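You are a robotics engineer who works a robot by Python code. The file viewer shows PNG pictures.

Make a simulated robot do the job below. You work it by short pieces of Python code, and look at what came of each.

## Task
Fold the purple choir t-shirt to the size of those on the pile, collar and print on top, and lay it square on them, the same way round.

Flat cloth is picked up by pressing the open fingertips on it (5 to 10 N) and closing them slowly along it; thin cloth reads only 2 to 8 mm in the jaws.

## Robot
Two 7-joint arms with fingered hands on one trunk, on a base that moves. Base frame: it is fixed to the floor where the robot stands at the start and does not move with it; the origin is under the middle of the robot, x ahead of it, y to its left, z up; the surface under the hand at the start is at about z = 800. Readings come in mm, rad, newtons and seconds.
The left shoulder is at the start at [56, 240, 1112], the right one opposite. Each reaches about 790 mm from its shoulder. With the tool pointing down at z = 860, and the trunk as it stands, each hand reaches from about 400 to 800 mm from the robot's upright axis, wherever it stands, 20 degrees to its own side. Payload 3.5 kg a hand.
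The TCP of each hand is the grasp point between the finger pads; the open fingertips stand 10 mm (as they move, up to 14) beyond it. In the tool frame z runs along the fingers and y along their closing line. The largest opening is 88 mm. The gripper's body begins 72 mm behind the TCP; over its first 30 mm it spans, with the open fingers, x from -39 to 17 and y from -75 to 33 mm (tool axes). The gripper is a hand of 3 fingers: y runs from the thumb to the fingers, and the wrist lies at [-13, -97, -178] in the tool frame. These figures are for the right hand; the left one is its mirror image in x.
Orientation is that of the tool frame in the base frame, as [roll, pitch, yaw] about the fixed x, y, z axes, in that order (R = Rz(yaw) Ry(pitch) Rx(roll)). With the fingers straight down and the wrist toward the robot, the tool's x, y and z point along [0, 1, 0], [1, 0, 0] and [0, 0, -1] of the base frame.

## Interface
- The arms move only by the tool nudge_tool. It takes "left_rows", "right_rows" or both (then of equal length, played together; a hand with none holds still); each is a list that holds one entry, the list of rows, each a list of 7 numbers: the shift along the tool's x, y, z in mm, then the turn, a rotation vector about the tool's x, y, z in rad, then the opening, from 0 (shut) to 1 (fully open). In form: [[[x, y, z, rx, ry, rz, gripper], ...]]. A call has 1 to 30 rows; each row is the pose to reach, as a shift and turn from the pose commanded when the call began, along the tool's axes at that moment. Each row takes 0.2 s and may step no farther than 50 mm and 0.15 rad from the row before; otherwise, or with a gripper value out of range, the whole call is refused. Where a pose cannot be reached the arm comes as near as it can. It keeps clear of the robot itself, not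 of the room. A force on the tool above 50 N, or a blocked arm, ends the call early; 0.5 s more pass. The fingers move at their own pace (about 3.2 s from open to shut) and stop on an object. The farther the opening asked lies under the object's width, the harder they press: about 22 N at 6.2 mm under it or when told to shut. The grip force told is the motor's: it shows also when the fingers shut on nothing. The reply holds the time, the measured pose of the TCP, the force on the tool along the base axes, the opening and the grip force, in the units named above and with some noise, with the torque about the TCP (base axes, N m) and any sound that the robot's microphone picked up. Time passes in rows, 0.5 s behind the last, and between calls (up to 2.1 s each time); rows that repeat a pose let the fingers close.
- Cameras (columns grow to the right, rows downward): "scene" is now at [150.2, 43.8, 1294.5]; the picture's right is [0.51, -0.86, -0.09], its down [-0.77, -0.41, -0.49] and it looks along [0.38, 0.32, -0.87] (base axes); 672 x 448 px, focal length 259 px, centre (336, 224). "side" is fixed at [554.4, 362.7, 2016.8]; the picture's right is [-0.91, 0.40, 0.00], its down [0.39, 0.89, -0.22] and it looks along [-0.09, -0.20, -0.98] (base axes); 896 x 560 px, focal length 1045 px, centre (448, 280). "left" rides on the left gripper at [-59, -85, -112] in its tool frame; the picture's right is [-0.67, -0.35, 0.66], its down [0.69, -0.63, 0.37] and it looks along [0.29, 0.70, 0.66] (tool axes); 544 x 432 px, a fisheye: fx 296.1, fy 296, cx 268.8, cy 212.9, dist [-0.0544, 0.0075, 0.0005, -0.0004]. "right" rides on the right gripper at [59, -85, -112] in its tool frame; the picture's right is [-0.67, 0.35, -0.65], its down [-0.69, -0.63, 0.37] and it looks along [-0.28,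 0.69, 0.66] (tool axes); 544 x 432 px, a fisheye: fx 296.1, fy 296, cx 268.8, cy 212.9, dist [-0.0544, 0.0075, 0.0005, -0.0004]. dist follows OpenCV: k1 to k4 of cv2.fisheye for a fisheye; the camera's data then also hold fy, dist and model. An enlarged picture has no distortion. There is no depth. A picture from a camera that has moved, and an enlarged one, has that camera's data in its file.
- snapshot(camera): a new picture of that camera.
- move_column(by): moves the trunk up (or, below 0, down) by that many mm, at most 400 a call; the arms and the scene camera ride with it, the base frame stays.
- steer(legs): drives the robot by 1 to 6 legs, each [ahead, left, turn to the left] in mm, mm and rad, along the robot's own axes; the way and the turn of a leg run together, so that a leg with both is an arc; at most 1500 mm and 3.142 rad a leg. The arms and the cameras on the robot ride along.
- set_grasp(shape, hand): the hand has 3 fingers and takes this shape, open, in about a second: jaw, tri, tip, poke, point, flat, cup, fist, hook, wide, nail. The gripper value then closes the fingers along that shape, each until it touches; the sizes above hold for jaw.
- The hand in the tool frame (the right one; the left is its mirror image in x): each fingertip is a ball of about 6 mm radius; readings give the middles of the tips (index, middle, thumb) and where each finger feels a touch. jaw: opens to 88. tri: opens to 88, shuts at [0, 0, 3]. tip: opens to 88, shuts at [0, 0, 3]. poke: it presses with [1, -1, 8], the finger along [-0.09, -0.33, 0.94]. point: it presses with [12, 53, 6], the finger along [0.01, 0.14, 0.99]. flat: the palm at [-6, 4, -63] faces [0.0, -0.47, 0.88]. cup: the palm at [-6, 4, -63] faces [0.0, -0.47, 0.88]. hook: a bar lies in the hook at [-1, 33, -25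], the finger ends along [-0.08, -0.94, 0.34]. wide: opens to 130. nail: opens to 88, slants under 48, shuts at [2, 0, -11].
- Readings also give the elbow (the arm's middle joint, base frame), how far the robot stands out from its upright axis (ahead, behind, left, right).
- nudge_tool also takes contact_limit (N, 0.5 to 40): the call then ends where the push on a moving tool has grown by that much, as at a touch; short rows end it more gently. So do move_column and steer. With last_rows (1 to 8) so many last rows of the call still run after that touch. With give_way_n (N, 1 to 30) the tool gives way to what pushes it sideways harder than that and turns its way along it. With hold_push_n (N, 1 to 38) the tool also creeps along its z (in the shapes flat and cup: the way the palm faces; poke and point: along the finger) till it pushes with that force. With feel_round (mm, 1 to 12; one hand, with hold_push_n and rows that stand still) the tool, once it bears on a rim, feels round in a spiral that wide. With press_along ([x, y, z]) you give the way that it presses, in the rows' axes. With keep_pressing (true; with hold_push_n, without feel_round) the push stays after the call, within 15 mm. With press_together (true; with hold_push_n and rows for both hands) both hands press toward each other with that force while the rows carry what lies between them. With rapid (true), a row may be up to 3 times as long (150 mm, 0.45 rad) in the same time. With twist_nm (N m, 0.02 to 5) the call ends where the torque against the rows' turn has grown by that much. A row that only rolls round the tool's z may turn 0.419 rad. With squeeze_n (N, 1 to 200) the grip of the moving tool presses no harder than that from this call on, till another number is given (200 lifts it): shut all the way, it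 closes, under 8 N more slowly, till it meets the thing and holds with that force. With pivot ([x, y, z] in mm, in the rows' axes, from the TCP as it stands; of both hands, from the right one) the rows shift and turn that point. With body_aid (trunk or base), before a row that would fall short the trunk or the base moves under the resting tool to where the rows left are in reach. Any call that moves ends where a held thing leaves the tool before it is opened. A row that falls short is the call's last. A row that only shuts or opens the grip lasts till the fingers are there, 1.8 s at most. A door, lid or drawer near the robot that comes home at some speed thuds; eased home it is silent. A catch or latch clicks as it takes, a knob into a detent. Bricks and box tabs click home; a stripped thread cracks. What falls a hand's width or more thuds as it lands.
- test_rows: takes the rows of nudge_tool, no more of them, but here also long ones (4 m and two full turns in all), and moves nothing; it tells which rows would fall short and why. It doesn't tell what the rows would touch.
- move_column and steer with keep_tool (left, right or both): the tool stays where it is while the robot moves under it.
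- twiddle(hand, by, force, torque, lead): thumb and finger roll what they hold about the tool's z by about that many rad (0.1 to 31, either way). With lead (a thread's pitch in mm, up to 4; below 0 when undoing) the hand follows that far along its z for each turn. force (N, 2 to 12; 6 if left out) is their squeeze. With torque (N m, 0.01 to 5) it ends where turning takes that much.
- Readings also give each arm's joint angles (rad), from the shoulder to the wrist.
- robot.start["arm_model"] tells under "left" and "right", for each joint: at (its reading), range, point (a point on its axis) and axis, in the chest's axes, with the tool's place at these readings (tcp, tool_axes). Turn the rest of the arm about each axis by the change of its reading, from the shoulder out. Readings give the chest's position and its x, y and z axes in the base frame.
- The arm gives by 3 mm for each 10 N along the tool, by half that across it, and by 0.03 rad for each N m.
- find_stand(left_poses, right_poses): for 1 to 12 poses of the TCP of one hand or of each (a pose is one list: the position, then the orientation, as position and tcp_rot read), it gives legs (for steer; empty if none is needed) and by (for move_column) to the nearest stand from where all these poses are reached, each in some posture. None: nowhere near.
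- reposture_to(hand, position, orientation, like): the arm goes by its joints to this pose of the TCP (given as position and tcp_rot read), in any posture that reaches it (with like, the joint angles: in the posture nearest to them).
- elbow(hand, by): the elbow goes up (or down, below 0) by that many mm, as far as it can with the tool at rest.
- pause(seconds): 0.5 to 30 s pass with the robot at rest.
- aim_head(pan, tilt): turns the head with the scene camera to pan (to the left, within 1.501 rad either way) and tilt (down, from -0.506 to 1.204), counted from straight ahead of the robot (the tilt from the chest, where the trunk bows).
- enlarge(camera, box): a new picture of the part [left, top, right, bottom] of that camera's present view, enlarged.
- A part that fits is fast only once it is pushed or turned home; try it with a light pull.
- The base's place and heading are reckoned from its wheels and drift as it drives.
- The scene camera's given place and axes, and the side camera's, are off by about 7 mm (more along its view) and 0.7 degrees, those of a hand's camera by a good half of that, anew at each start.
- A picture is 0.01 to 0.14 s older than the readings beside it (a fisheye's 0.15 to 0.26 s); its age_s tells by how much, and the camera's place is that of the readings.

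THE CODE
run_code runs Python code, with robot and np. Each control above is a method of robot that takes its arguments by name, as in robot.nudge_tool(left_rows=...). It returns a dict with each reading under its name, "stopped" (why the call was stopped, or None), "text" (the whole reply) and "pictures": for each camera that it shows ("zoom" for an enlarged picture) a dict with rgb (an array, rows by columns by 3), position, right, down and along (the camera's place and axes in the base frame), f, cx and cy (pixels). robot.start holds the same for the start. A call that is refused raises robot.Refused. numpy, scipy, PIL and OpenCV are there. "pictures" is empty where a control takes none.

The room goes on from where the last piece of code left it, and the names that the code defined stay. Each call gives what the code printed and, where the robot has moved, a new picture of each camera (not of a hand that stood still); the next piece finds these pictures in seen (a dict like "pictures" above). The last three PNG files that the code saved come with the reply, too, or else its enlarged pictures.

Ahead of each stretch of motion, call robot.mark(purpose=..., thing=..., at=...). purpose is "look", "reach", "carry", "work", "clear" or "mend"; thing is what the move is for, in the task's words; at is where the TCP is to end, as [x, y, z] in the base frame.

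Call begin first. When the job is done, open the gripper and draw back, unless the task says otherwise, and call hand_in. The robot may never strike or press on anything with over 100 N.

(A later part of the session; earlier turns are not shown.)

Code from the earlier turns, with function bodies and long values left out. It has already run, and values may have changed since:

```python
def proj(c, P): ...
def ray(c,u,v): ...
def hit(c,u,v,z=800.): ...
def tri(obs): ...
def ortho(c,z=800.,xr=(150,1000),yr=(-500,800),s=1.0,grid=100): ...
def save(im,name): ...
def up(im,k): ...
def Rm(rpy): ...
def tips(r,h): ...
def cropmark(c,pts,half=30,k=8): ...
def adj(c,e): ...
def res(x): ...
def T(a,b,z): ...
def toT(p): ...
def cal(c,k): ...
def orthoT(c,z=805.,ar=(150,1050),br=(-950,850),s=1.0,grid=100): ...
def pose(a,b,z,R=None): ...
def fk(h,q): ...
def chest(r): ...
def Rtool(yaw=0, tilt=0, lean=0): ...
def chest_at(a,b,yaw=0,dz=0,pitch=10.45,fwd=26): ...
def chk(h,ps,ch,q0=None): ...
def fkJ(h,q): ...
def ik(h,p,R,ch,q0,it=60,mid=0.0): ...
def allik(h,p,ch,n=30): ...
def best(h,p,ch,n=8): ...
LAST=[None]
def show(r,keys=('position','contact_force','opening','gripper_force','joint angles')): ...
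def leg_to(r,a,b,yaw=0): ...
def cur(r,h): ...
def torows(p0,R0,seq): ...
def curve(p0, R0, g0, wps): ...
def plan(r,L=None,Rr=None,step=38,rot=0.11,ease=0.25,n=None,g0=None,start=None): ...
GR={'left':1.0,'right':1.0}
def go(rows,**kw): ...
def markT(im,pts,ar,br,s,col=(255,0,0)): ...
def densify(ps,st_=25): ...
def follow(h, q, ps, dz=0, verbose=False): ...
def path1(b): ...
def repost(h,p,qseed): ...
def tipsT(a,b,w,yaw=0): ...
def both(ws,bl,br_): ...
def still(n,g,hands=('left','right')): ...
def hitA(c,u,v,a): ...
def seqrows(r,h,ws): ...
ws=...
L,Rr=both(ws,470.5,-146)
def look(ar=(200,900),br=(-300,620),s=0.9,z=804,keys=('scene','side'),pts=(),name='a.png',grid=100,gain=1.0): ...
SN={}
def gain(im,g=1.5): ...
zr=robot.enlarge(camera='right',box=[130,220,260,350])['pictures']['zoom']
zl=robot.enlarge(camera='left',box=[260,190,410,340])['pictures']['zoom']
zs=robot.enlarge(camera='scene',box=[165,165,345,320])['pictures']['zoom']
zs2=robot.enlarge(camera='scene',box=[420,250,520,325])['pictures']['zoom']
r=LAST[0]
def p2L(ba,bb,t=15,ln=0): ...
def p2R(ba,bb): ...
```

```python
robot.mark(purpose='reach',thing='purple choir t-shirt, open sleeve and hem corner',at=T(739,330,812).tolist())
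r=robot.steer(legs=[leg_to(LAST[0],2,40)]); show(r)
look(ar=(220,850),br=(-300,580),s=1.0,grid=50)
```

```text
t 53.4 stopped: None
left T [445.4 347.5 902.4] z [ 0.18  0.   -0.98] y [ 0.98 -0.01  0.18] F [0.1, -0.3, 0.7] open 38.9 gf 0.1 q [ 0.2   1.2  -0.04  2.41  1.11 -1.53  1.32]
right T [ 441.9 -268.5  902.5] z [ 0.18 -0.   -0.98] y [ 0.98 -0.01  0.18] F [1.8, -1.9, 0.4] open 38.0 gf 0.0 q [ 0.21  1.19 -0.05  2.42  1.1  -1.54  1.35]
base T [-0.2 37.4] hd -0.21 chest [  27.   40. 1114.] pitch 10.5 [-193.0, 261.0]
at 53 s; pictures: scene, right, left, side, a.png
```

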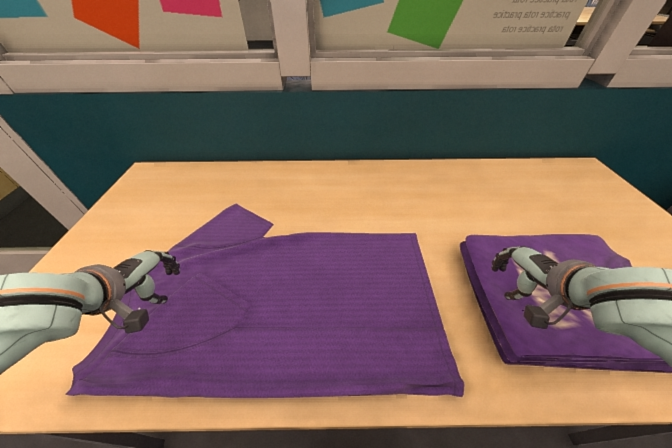

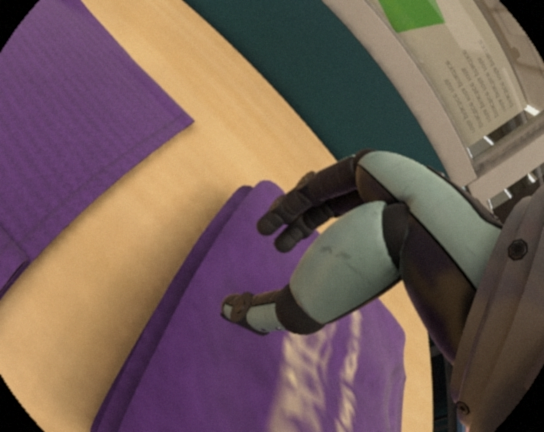

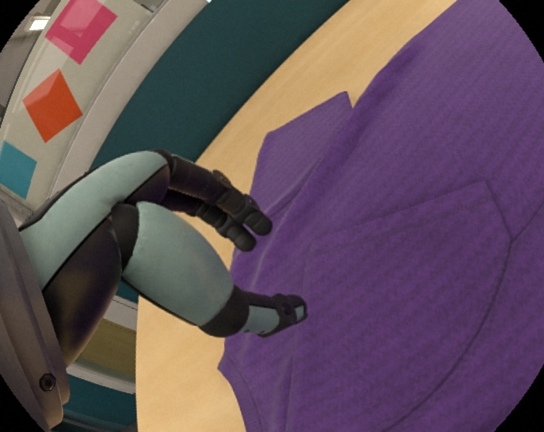

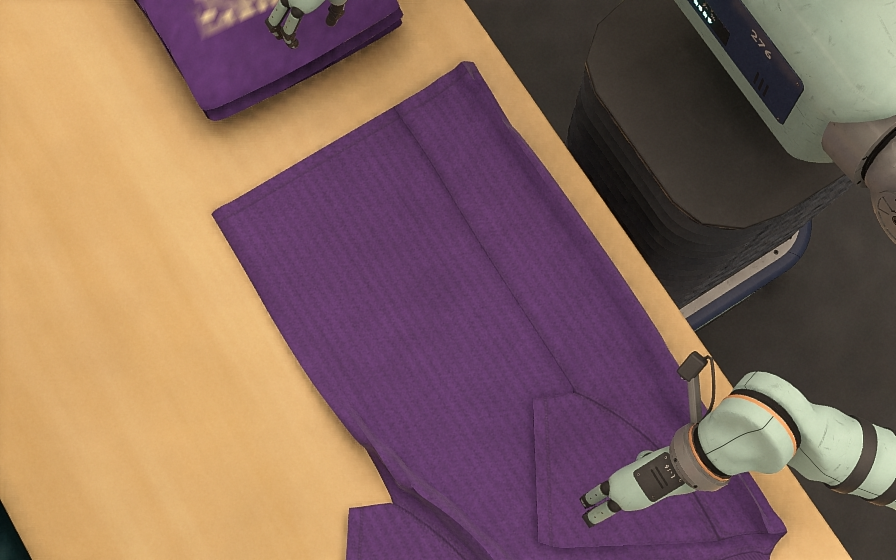

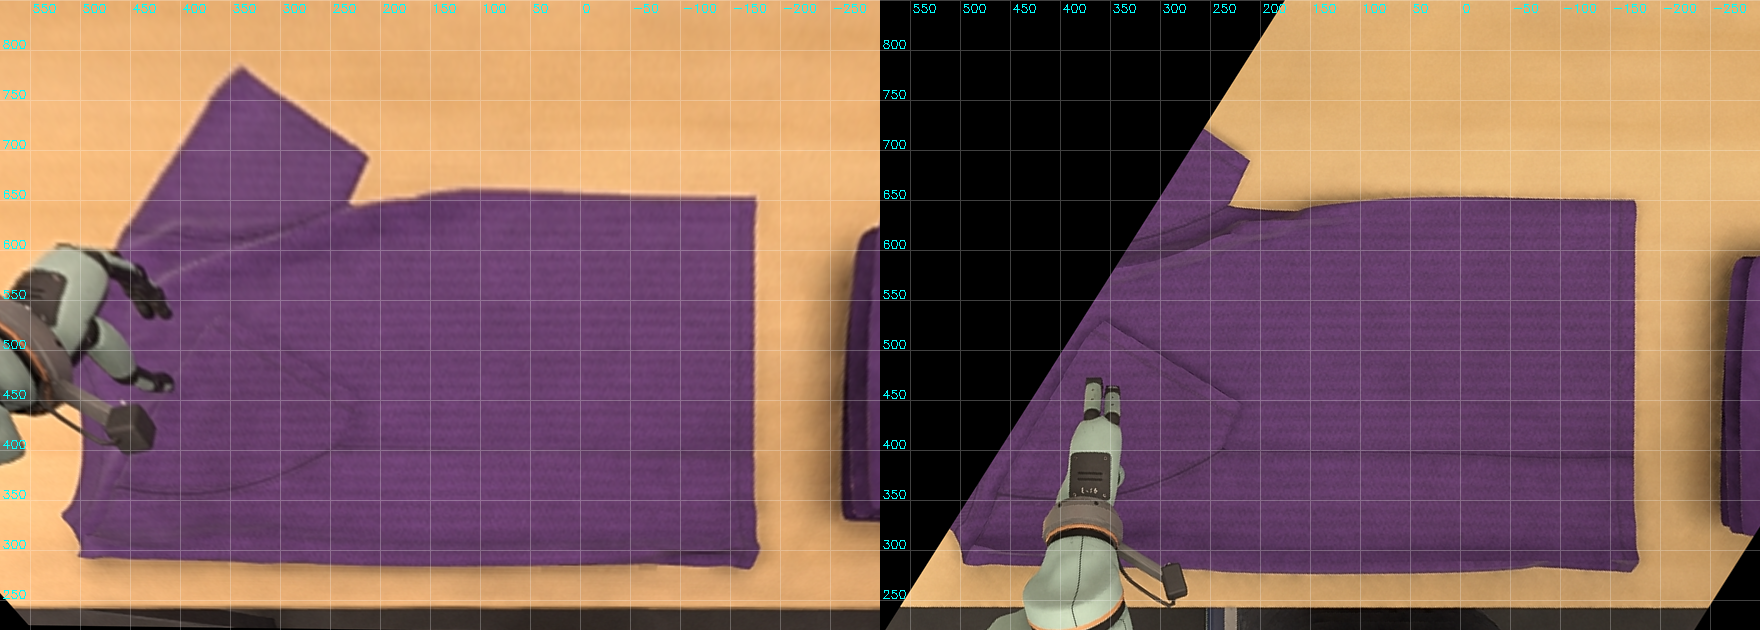

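```python
rows=plan(LAST[0],[(620,338,895,(0,3,0),.48),(725,333,860,(0,0,0),.48),(738,332,821,(0,0,0),.48)],[(540,-195,900,(0,4,0),.46),(620,-153,860,(0,0,0),.46),(629,-150,821,(0,0,0),.46)],step=30,ease=.5)
print(len(rows['left_rows'][0]),robot.test_rows(**rows)['text'].split('\n')[0])
r=go(rows)
def handview(r,z=803,half=90,s=3,name='a.png',g=1.3):
    ims=[]
    for k in ('left','right'):
        c=robot.snapshot(camera=k)['pictures'][k]; SN[k]=c; p=toT(r[k+'_position']); ar=(int(p[0])-half,int(p[0])+half); br=(int(p[1])-half,int(p[1])+half)
        ims.append(markT(orthoT(cal(c,k),z=z,ar=ar,br=br,s=s,grid=25),[toT(t) for t in tips(r,k)],ar,br,s))
    save(gain(np.hstack(ims),g),name)
handview(r)
```

```text
15 every row is in reach
t 57.6 stopped: None
left T [738.3 332.3 821.5] z [ 0. -0. -1.] y [ 1. -0.  0.] F [0.0, -0.1, 1.1] open 40.6 gf 0.0 q [ 1.19  0.6  -0.51  0.75  1.06 -1.14  0.52]
right T [ 628.9 -150.1  821.2] z [ 0.  0. -1.] y [1. 0. 0.] F [1.2, -2.8, 1.6] open 39.7 gf 0.0 q [ 0.94  0.67 -0.6   1.54  0.99 -1.54  1.18]
base T [-0.3 37.4] hd -0.21 chest [  29.   40. 1114.] pitch 10.6 [-193.0, 261.0]
  > left joints allow a turn about the tool's z of: [0.349, -0.873]
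  > right joints allow a turn about the tool's z of: [1.745, -1.745]
at 58 s; pictures: scene, right, left, side, a.png
```

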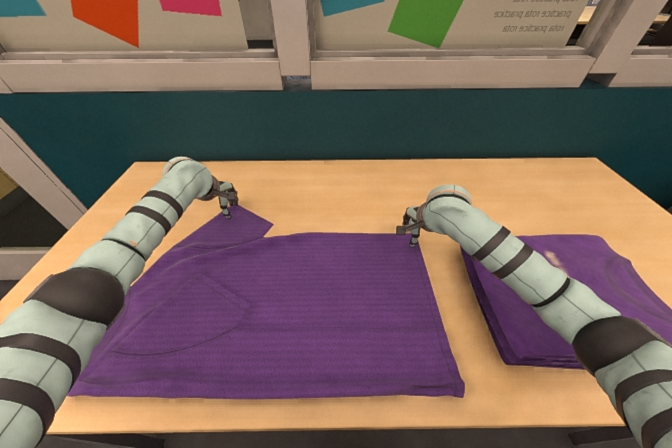

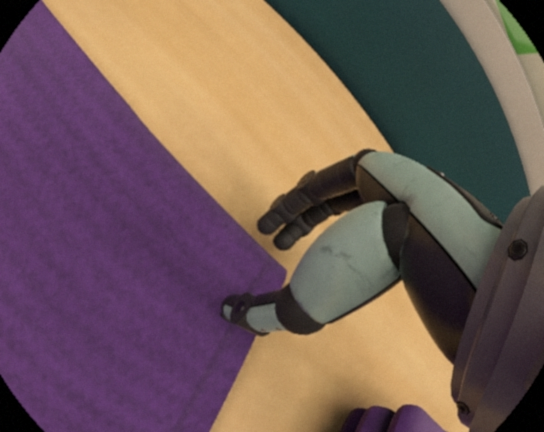

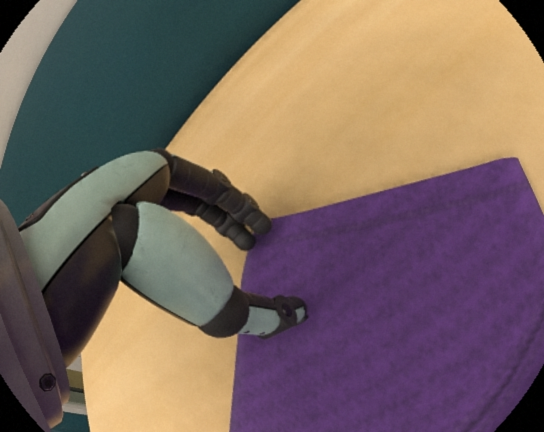

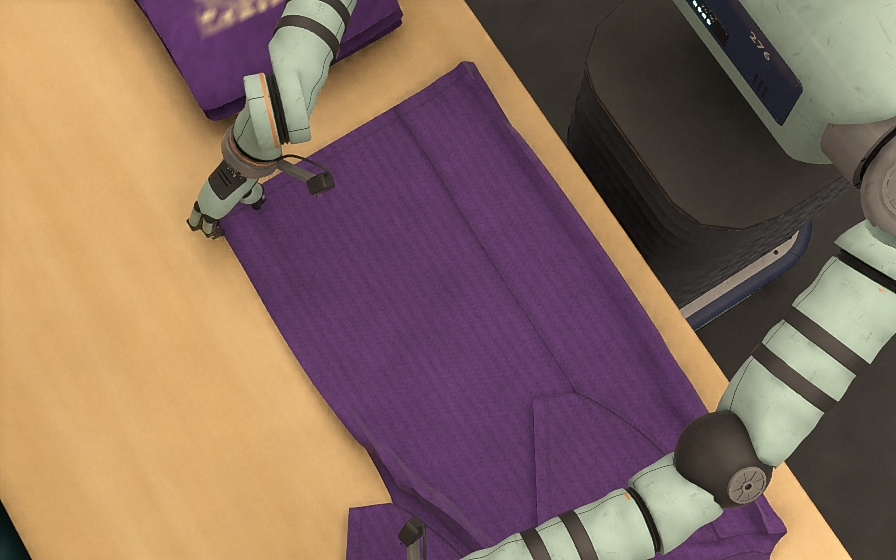

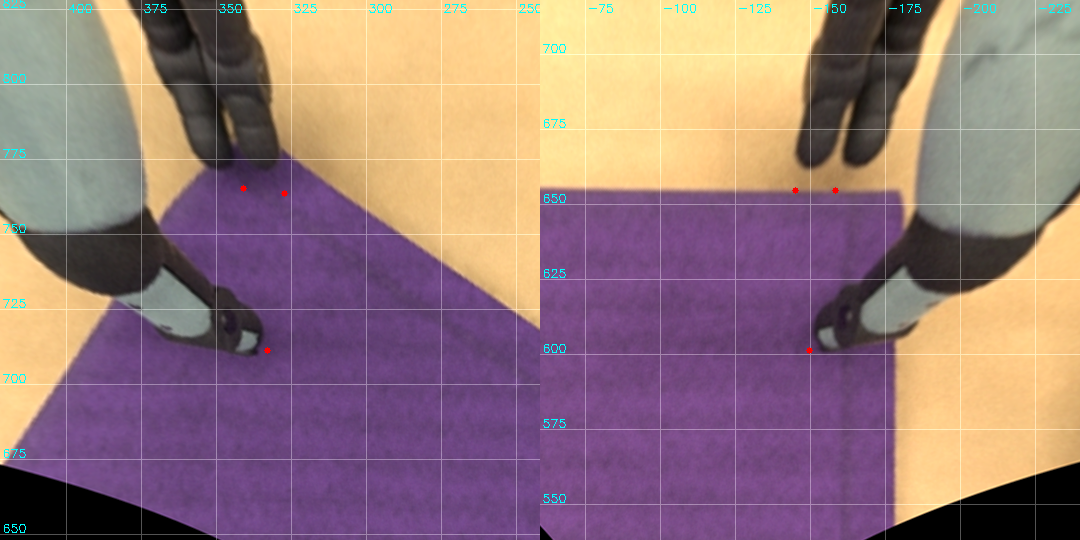

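```python
robot.mark(purpose='work',thing='purple choir t-shirt, pinch sleeve tip and hem corner',at=T(738,332,811).tolist())
def press(sh,dz,n=8,f=7):
    rows={h+'_rows':[[[sh[h][0]*min(1,(i+1)/2),sh[h][1]*min(1,(i+1)/2),dz[h]*min(1,(i+1)/3),0,0,0,GR[h]] for i in range(n)]] for h in sh}
    return go(rows,hold_push_n=f)
def shut(hands=('left','right'),n=10,f=7):
    rows={h+'_rows':[[[0,0,0,0,0,0,float(g)] for g in list(np.linspace(GR[h],0,n+1)[1:])+[0]]] for h in hands}
    r=go(rows,hold_push_n=f); print(r['left_fingertips'],r['right_fingertips']); return r
r=press({'left':(0,0),'right':(0,4)},{'left':5,'right':5},n=8)
if min(r['left_contact_force'][2],r['right_contact_force'][2])>4.5: r=shut()
```

```text
t 59.4 stopped: None
left T [737.3 331.7 811.2] z [ 0.01 -0.   -1.  ] y [ 1.   -0.01  0.01] F [0.9, 0.4, 6.7] open 42.0 gf 0.0 q [ 1.19  0.59 -0.51  0.71  1.05 -1.1   0.49]
right T [ 632.3 -149.4  810.7] z [-0. -0. -1.] y [ 1.    0.01 -0.  ] F [2.5, -3.6, 8.0] open 40.0 gf 0.1 q [ 0.94  0.65 -0.61  1.49  0.96 -1.5   1.16]
base T [-0.3 37.4] hd -0.21 chest [  27.   40. 1115.] pitch 10.5 [-193.0, 261.0]
  > left_mean force: [0.67, 0.2, 4.68]
  > right_mean force: [1.56, -3.51, 2.64]
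  > left joints allow a turn about the tool's z of: [0.349, -0.698]
  > right joints allow a turn about the tool's z of: [1.745, -1.571]
t 64.9 stopped: None
left T [737.9 332.  808.8] z [ 0.01 -0.   -1.  ] y [ 1.   -0.    0.01] F [0.3, 0.8, 5.3] open 2.9 gf 22.1 q [ 1.19  0.58 -0.51  0.7   1.05 -1.09  0.48]
right T [ 632.6 -149.6  809.4] z [ 0.  0. -1.] y [1.   0.01 0.  ] F [-0.8, -2.2, 6.4] open 6.1 gf 22.3 q [ 0.94  0.65 -0.61  1.49  0.96 -1.5   1.16]
base T [-0.3 37.4] hd -0.21 chest [  28.   40. 1114.] pitch 10.5 [-193.0, 261.0]
  > left_mean force: [0.43, 0.47, 6.59]
  > right_mean force: [1.9, -2.84, 6.76]
  > left joints allow a turn about the tool's z of: [0.349, -0.698]
  > right joints allow a turn about the tool's z of: [1.745, -1.571]
[[-9.5, 0.9, 0.8], [9.5, 3.2, 1.0], [0.5, 2.8, -2.5]] [[1.1, 8.6, 1.7], [-9.0, 8.1, 2.5], [-1.3, -3.9, 1.6]]
at 65 s; pictures: scene, right, left, side
```

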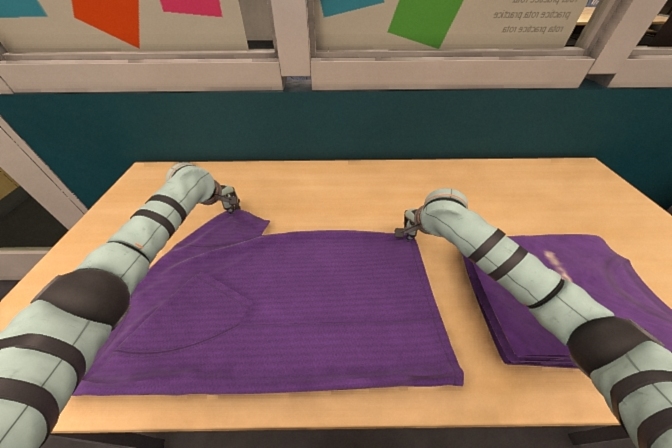

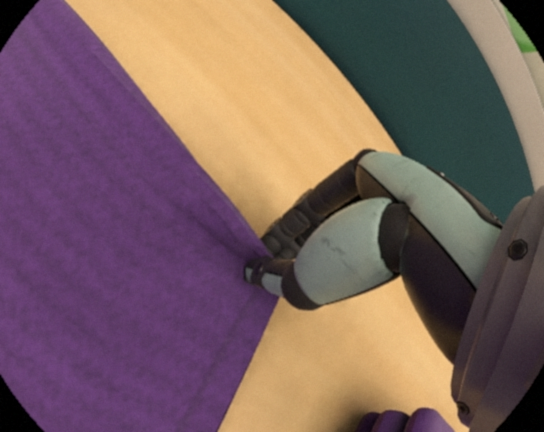

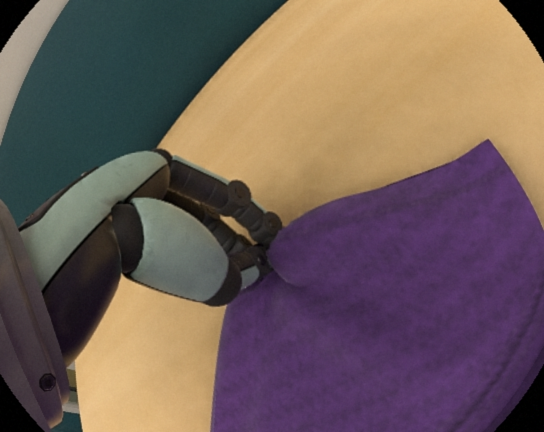

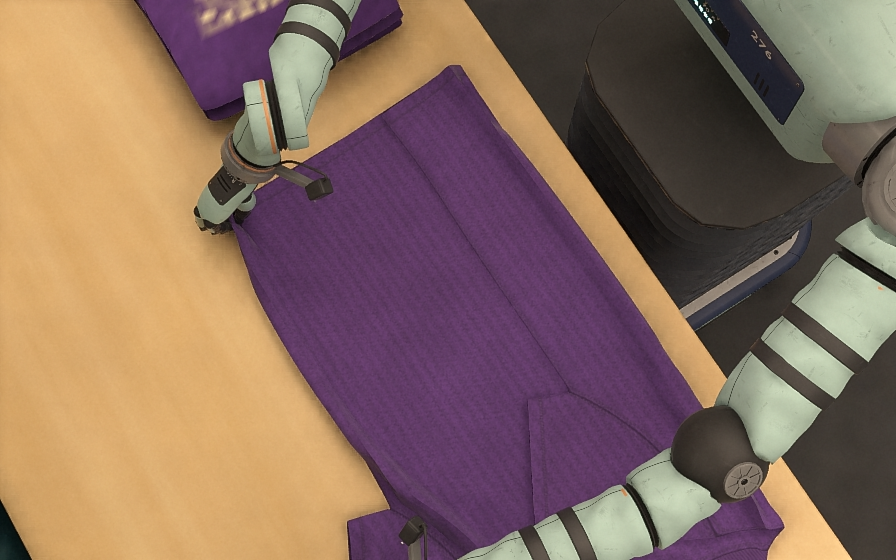

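```python
look(ar=(220,850),br=(-300,580),s=1.0,grid=50)
zr=robot.enlarge(camera='right',box=[200,200,330,330])['pictures']['zoom']; 
zl=robot.enlarge(camera='left',box=[205,195,335,325])['pictures']['zoom']
save(gain(np.hstack([zl['rgb'],zr['rgb']]),2),'b.png')
handview(LAST[0],name='c.png',half=130,s=2.2)
```

```text
at 65 s; pictures: a.png, b.png, c.png
```

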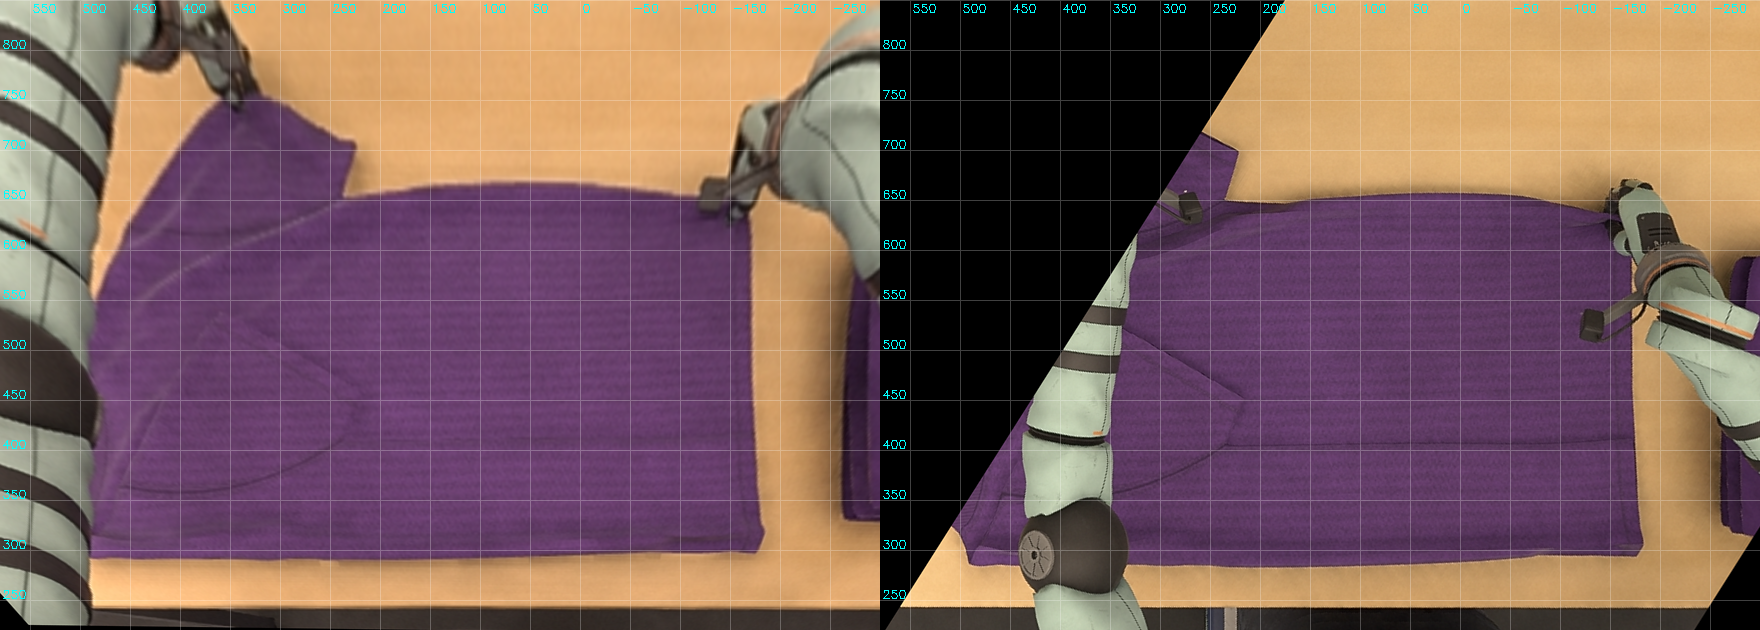

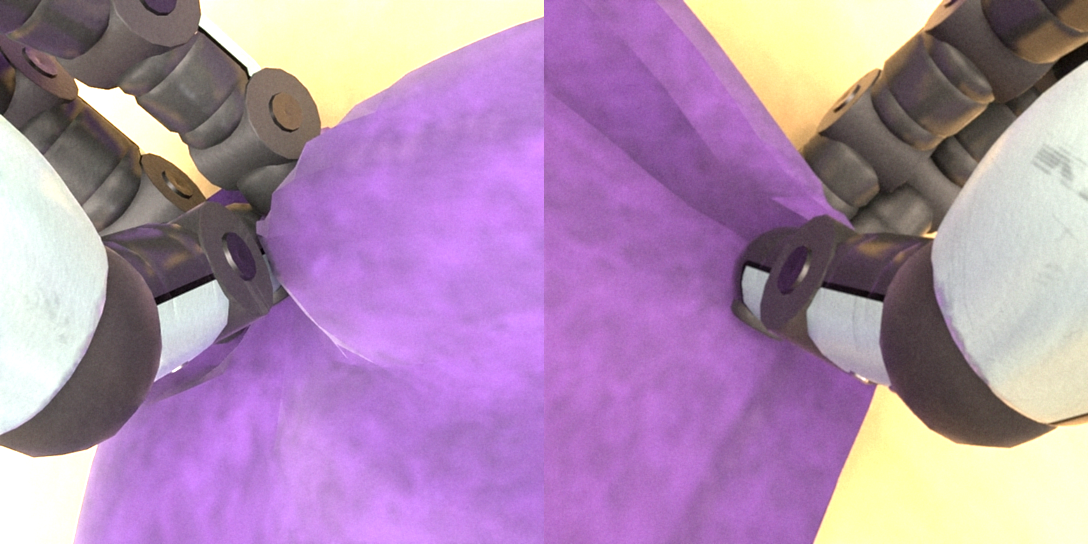

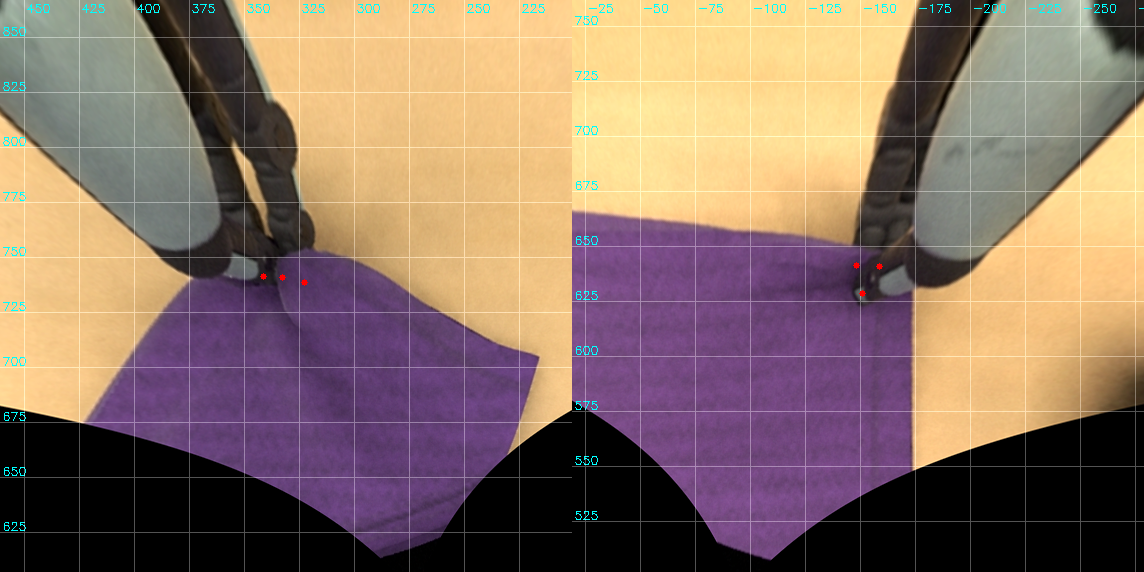

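```python
robot.mark(purpose='work',thing='purple choir t-shirt, fold the second side in',at=T(376,332,826).tolist())
L=[];Rr=[]
for ph in (22,50,80,110,140,165,180):
    c,s_=np.cos(np.radians(ph)),np.sin(np.radians(ph)); f=ph/180
    L.append((557+181*c,332,810+135*s_+17*f,(0,14*f,0),0)); Rr.append((566+66*c,-149.5,810+52*s_+15*f,(0,32*f,0),0))
rows=plan(LAST[0],L,Rr,step=22,ease=.4)
t=robot.test_rows(**rows)['text']; print(len(rows['left_rows'][0]),t)
if t.startswith('every'): r=go(rows)
```

```text
29 left hand would fall short: row 22, 23, 24, 25, 26, 27, 28, 29 (row 22: joint 4 at its end (1 is at the shoulder); short by 11.0 mm and 0.0 rad; another posture of the arm reaches the last pose; with body_aid the robot looks for a place from which the rows are in reach)
left fingertips at the last pose, as now bent (base frame): [[328.0, 372.0, 826.0], [327.0, 390.0, 826.0], [327.0, 382.0, 829.0]]
right fingertips at the last pose, as now bent (base frame): [[525.0, -73.0, 826.0], [526.0, -83.0, 824.0], [514.0, -76.0, 820.0]]
at 65 s; pictures: scene, side
```

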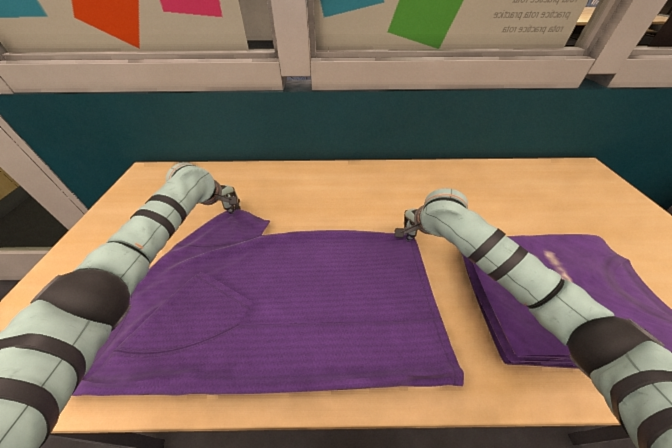

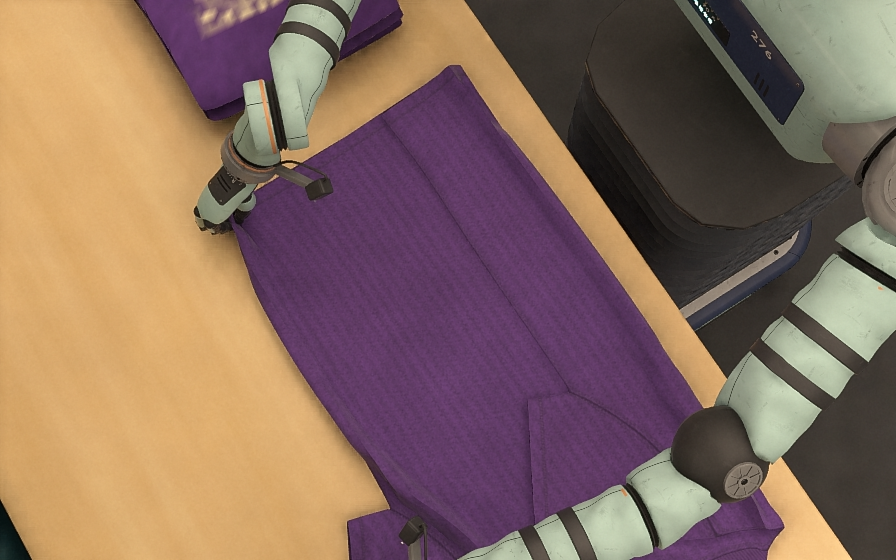

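```python
for tl,ln in ((10,-12),(8,-20),(5,-25),(0,-25)):
    L=[]
    for ph in (22,50,80,110,140,165,180):
        c,s_=np.cos(np.radians(ph)),np.sin(np.radians(ph)); f=ph/180
        L.append((557+181*c,332,810+135*s_+17*f,(0,tl*f,ln*min(1,f*1.2)),0))
    rows=plan(LAST[0],L,Rr,step=22,ease=.4)
    back=plan(LAST[0],L+[(372,332,890,(0,0,ln),.4)],Rr+[(490,-149,890,(0,10,0),.4)],step=40,n=30)
    t=robot.test_rows(**rows)['text']; t2=robot.test_rows(**back)['text']; print(tl,ln,t.split('\n')[0][:150],'|',t2.split('\n')[0][:150])
    if t.startswith('every') and t2.startswith('every'): r=go(rows); break
```

```text
10 -12 every row is in reach | every row is in reach
t 71.8 stopped: None
left T [375.9 330.8 826.5] z [ 0.16 -0.21 -0.96] y [0.99 0.01 0.16] F [-0.5, -0.2, 1.4] open 0.0 gf 22.4 q [-0.22  0.9   0.07  2.46  0.91 -1.21  1.03]
right T [ 500.2 -148.9  823.2] z [ 0.52 -0.01 -0.85] y [ 0.85 -0.    0.52] F [1.5, 0.3, 2.7] open 5.8 gf 22.0 q [ 0.4   0.79 -0.68  2.21  0.07 -1.37  1.56]
base T [-0.3 37.4] hd -0.21 chest [  26.   40. 1116.] pitch 10.4 [-193.0, 261.0]
  > left joints allow a turn about the tool's z of: [0.698, -0.175]
  > right joints allow a turn about the tool's z of: [1.222, -1.92]
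at 72 s; pictures: scene, right, left, side
```

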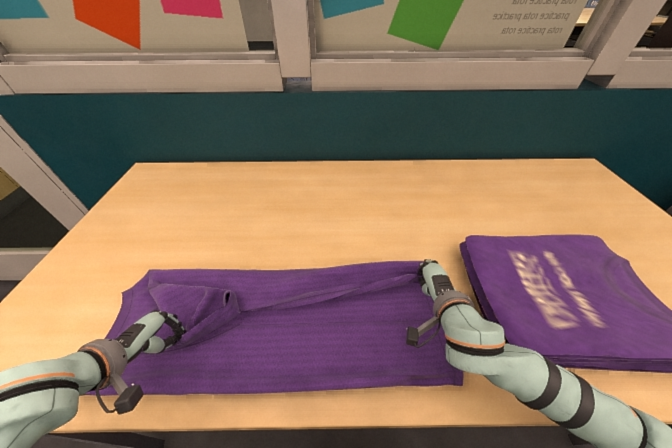

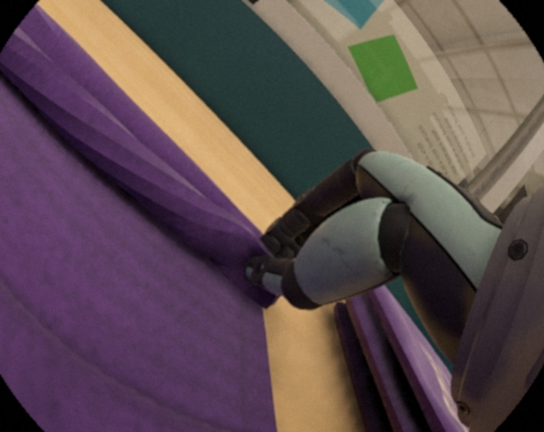

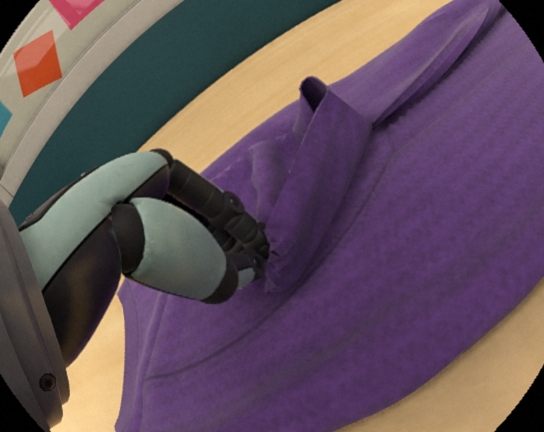

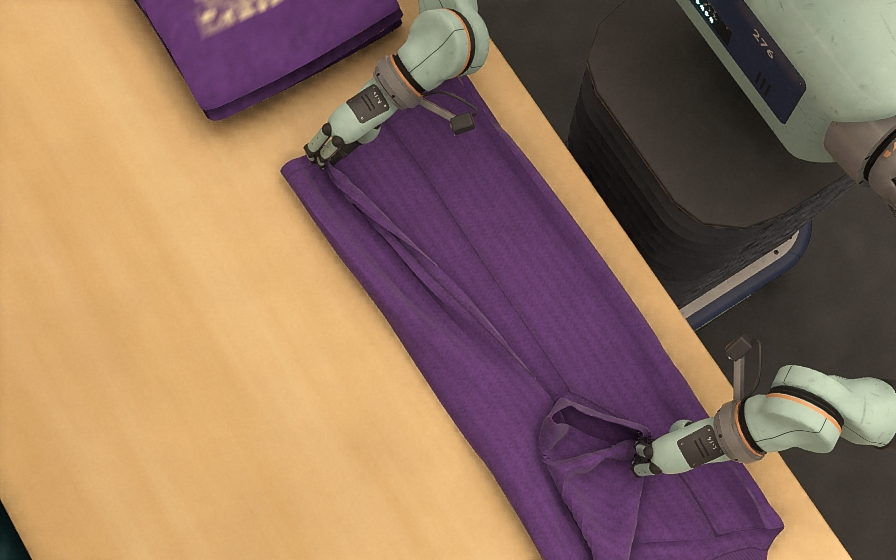

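```python
look(ar=(220,650),br=(-300,580),s=1.6,grid=50,z=808,gain=1.3)
zs=robot.enlarge(camera='side',box=[490,360,730,560])['pictures']['zoom']; save(gain(zs['rgb'],1.8),'b.png')
zs=robot.enlarge(camera='scene',box=[110,250,290,370])['pictures']['zoom']; save(gain(zs['rgb'],1.8),'c.png')
print(LAST[0]['left_fingertips'])
```

```text
[[-5.4, -0.7, 1.4], [10.8, 7.1, 2.9], [5.3, 3.7, -2.1]]
at 72 s; pictures: a.png, b.png, c.png
```

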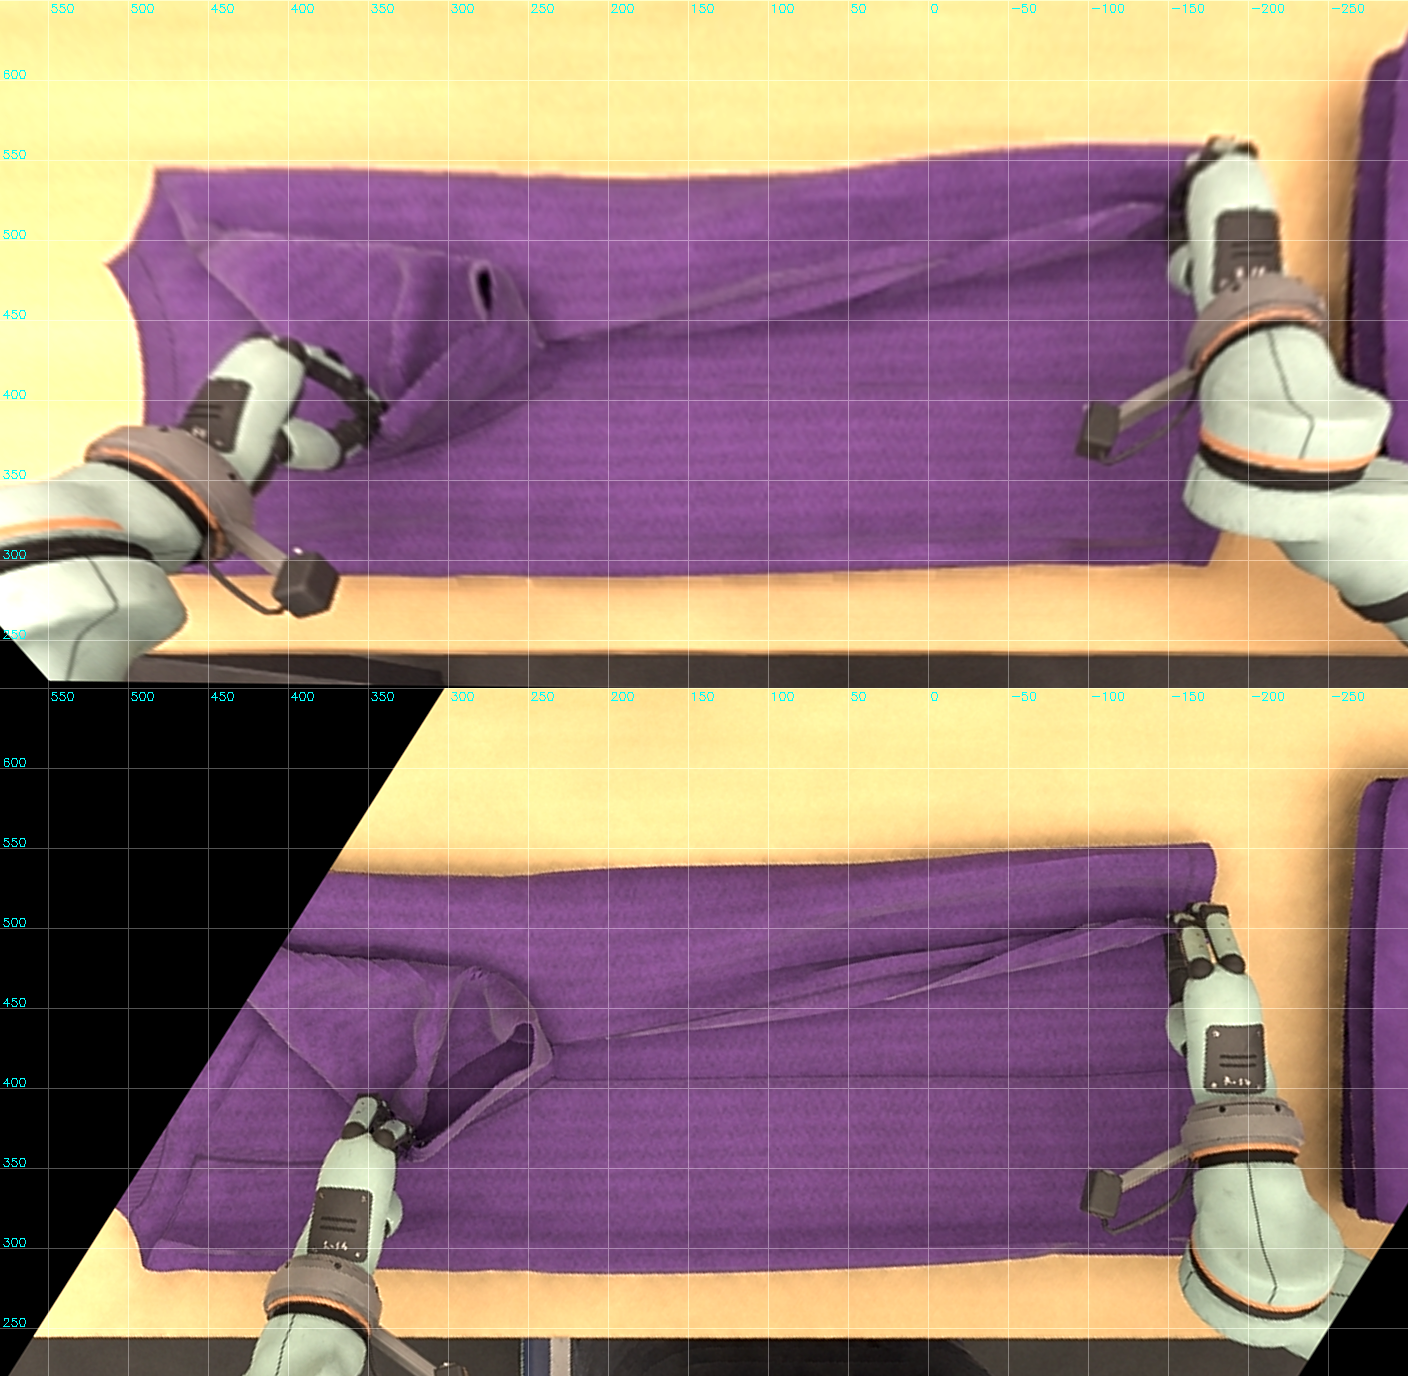

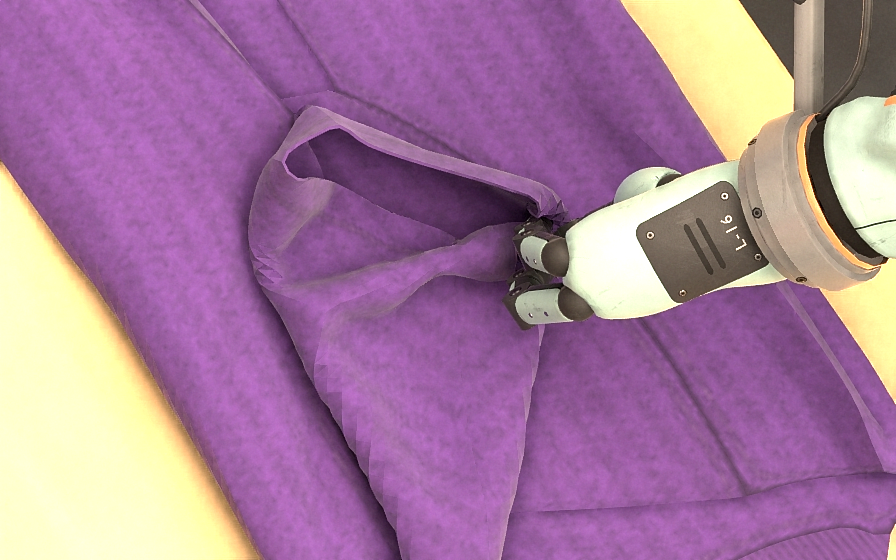

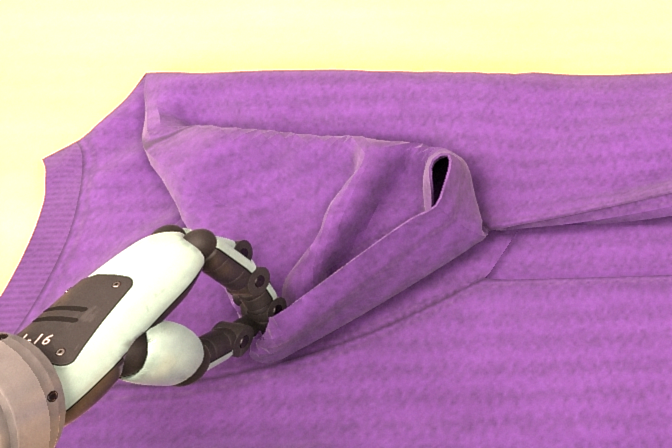

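```python
robot.mark(purpose='mend',thing='purple choir t-shirt, second side fold too narrow and sleeve pleated',at=T(572,332,985).tolist())
L=[(440,332,905,(0,14,-8),0),(515,332,990,(0,25,-2),0),(550,332,1000,(0,30,0),0),(578,332,980,(0,30,0),0)]
Rr=[(520,-149.5,848,(0,32,0),0),(548,-149.5,878,(0,30,0),0),(562,-149.5,880,(0,30,0),0),(577,-149.5,868,(0,30,0),0)]
rows=plan(LAST[0],L,Rr,step=22,ease=.4)
t=robot.test_rows(**rows)['text']; print(len(rows['left_rows'][0]),t)
if t.startswith('every'): r=go(rows)
```

```text
17 every row is in reach
left fingertips at the last pose, as now bent (base frame): [[525.0, 406.0, 979.0], [529.0, 422.0, 982.0], [525.0, 416.0, 985.0]]
right fingertips at the last pose, as now bent (base frame): [[602.0, -62.0, 870.0], [603.0, -72.0, 870.0], [591.0, -66.0, 865.0]]
t 75.8 stopped: None
left T [577.8 331.  980.7] z [ 0.5   0.   -0.86] y [ 0.86 -0.01  0.5 ] F [-1.5, -1.3, 1.1] open 0.0 gf 21.5 q [ 0.56  0.97 -0.14  2.14  0.81 -1.4   1.14]
right T [ 576.9 -149.9  867.9] z [ 0.5   0.01 -0.86] y [ 0.86 -0.    0.5 ] F [-0.9, -1.4, 1.3] open 5.8 gf 22.4 q [ 0.64  0.8  -0.62  2.05  0.33 -1.36  1.47]
base T [-0.3 37.4] hd -0.21 chest [  28.   40. 1114.] pitch 10.6 [-193.0, 261.0]
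  > left joints allow a turn about the tool's z of: [4.887, -2.443]
  > right joints allow a turn about the tool's z of: [1.571, -1.222]
at 76 s; pictures: scene, right, left, side
```

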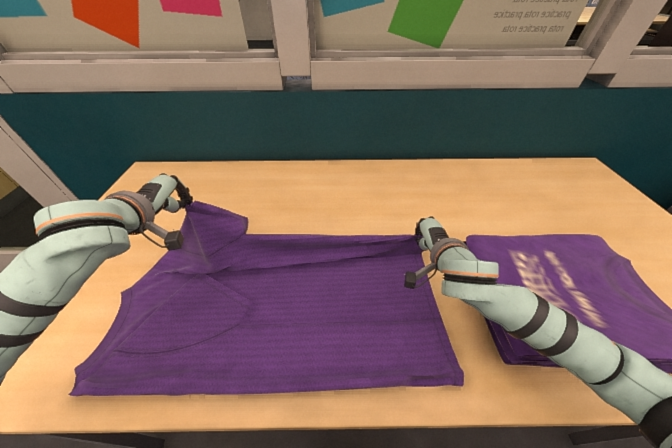

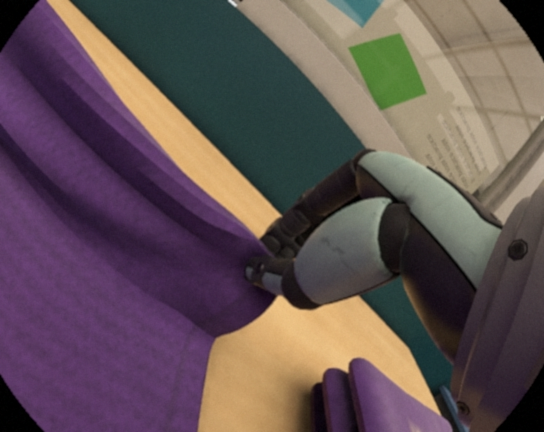

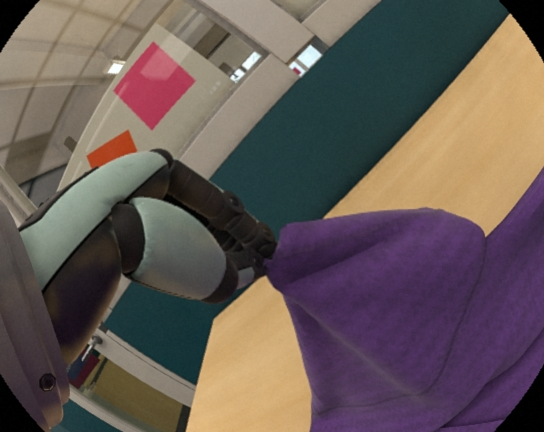

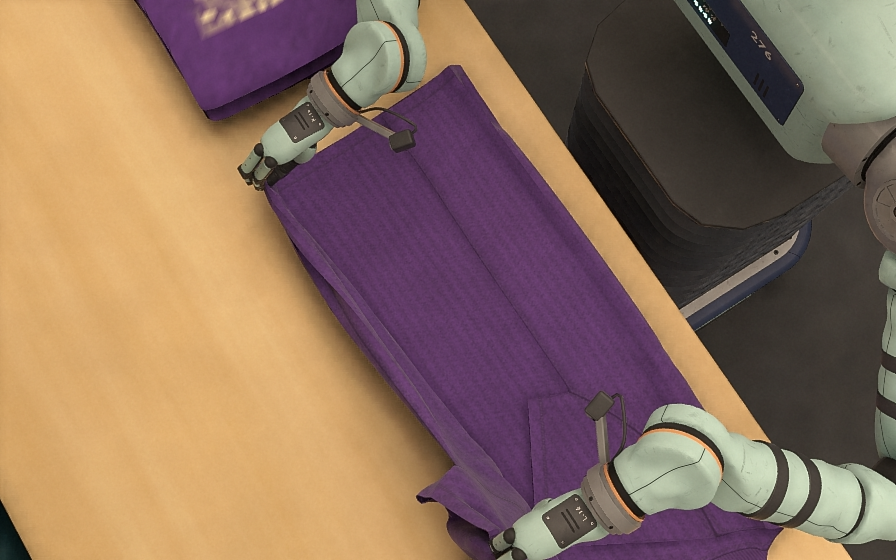

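```python
look(ar=(220,750),br=(-300,580),s=1.4,grid=50,z=808,gain=1.3)
zs=robot.enlarge(camera='side',box=[380,400,620,560])['pictures']['zoom']; save(gain(zs['rgb'],1.8),'b.png')
zc=robot.enlarge(camera='scene',box=[110,180,320,320])['pictures']['zoom']; save(gain(zc['rgb'],1.8),'c.png')
print(LAST[0]['left_fingertips'])
```

```text
[[-5.4, -0.7, 1.4], [10.8, 7.1, 2.9], [5.3, 3.7, -2.1]]
at 77 s; pictures: a.png, b.png, c.png
```

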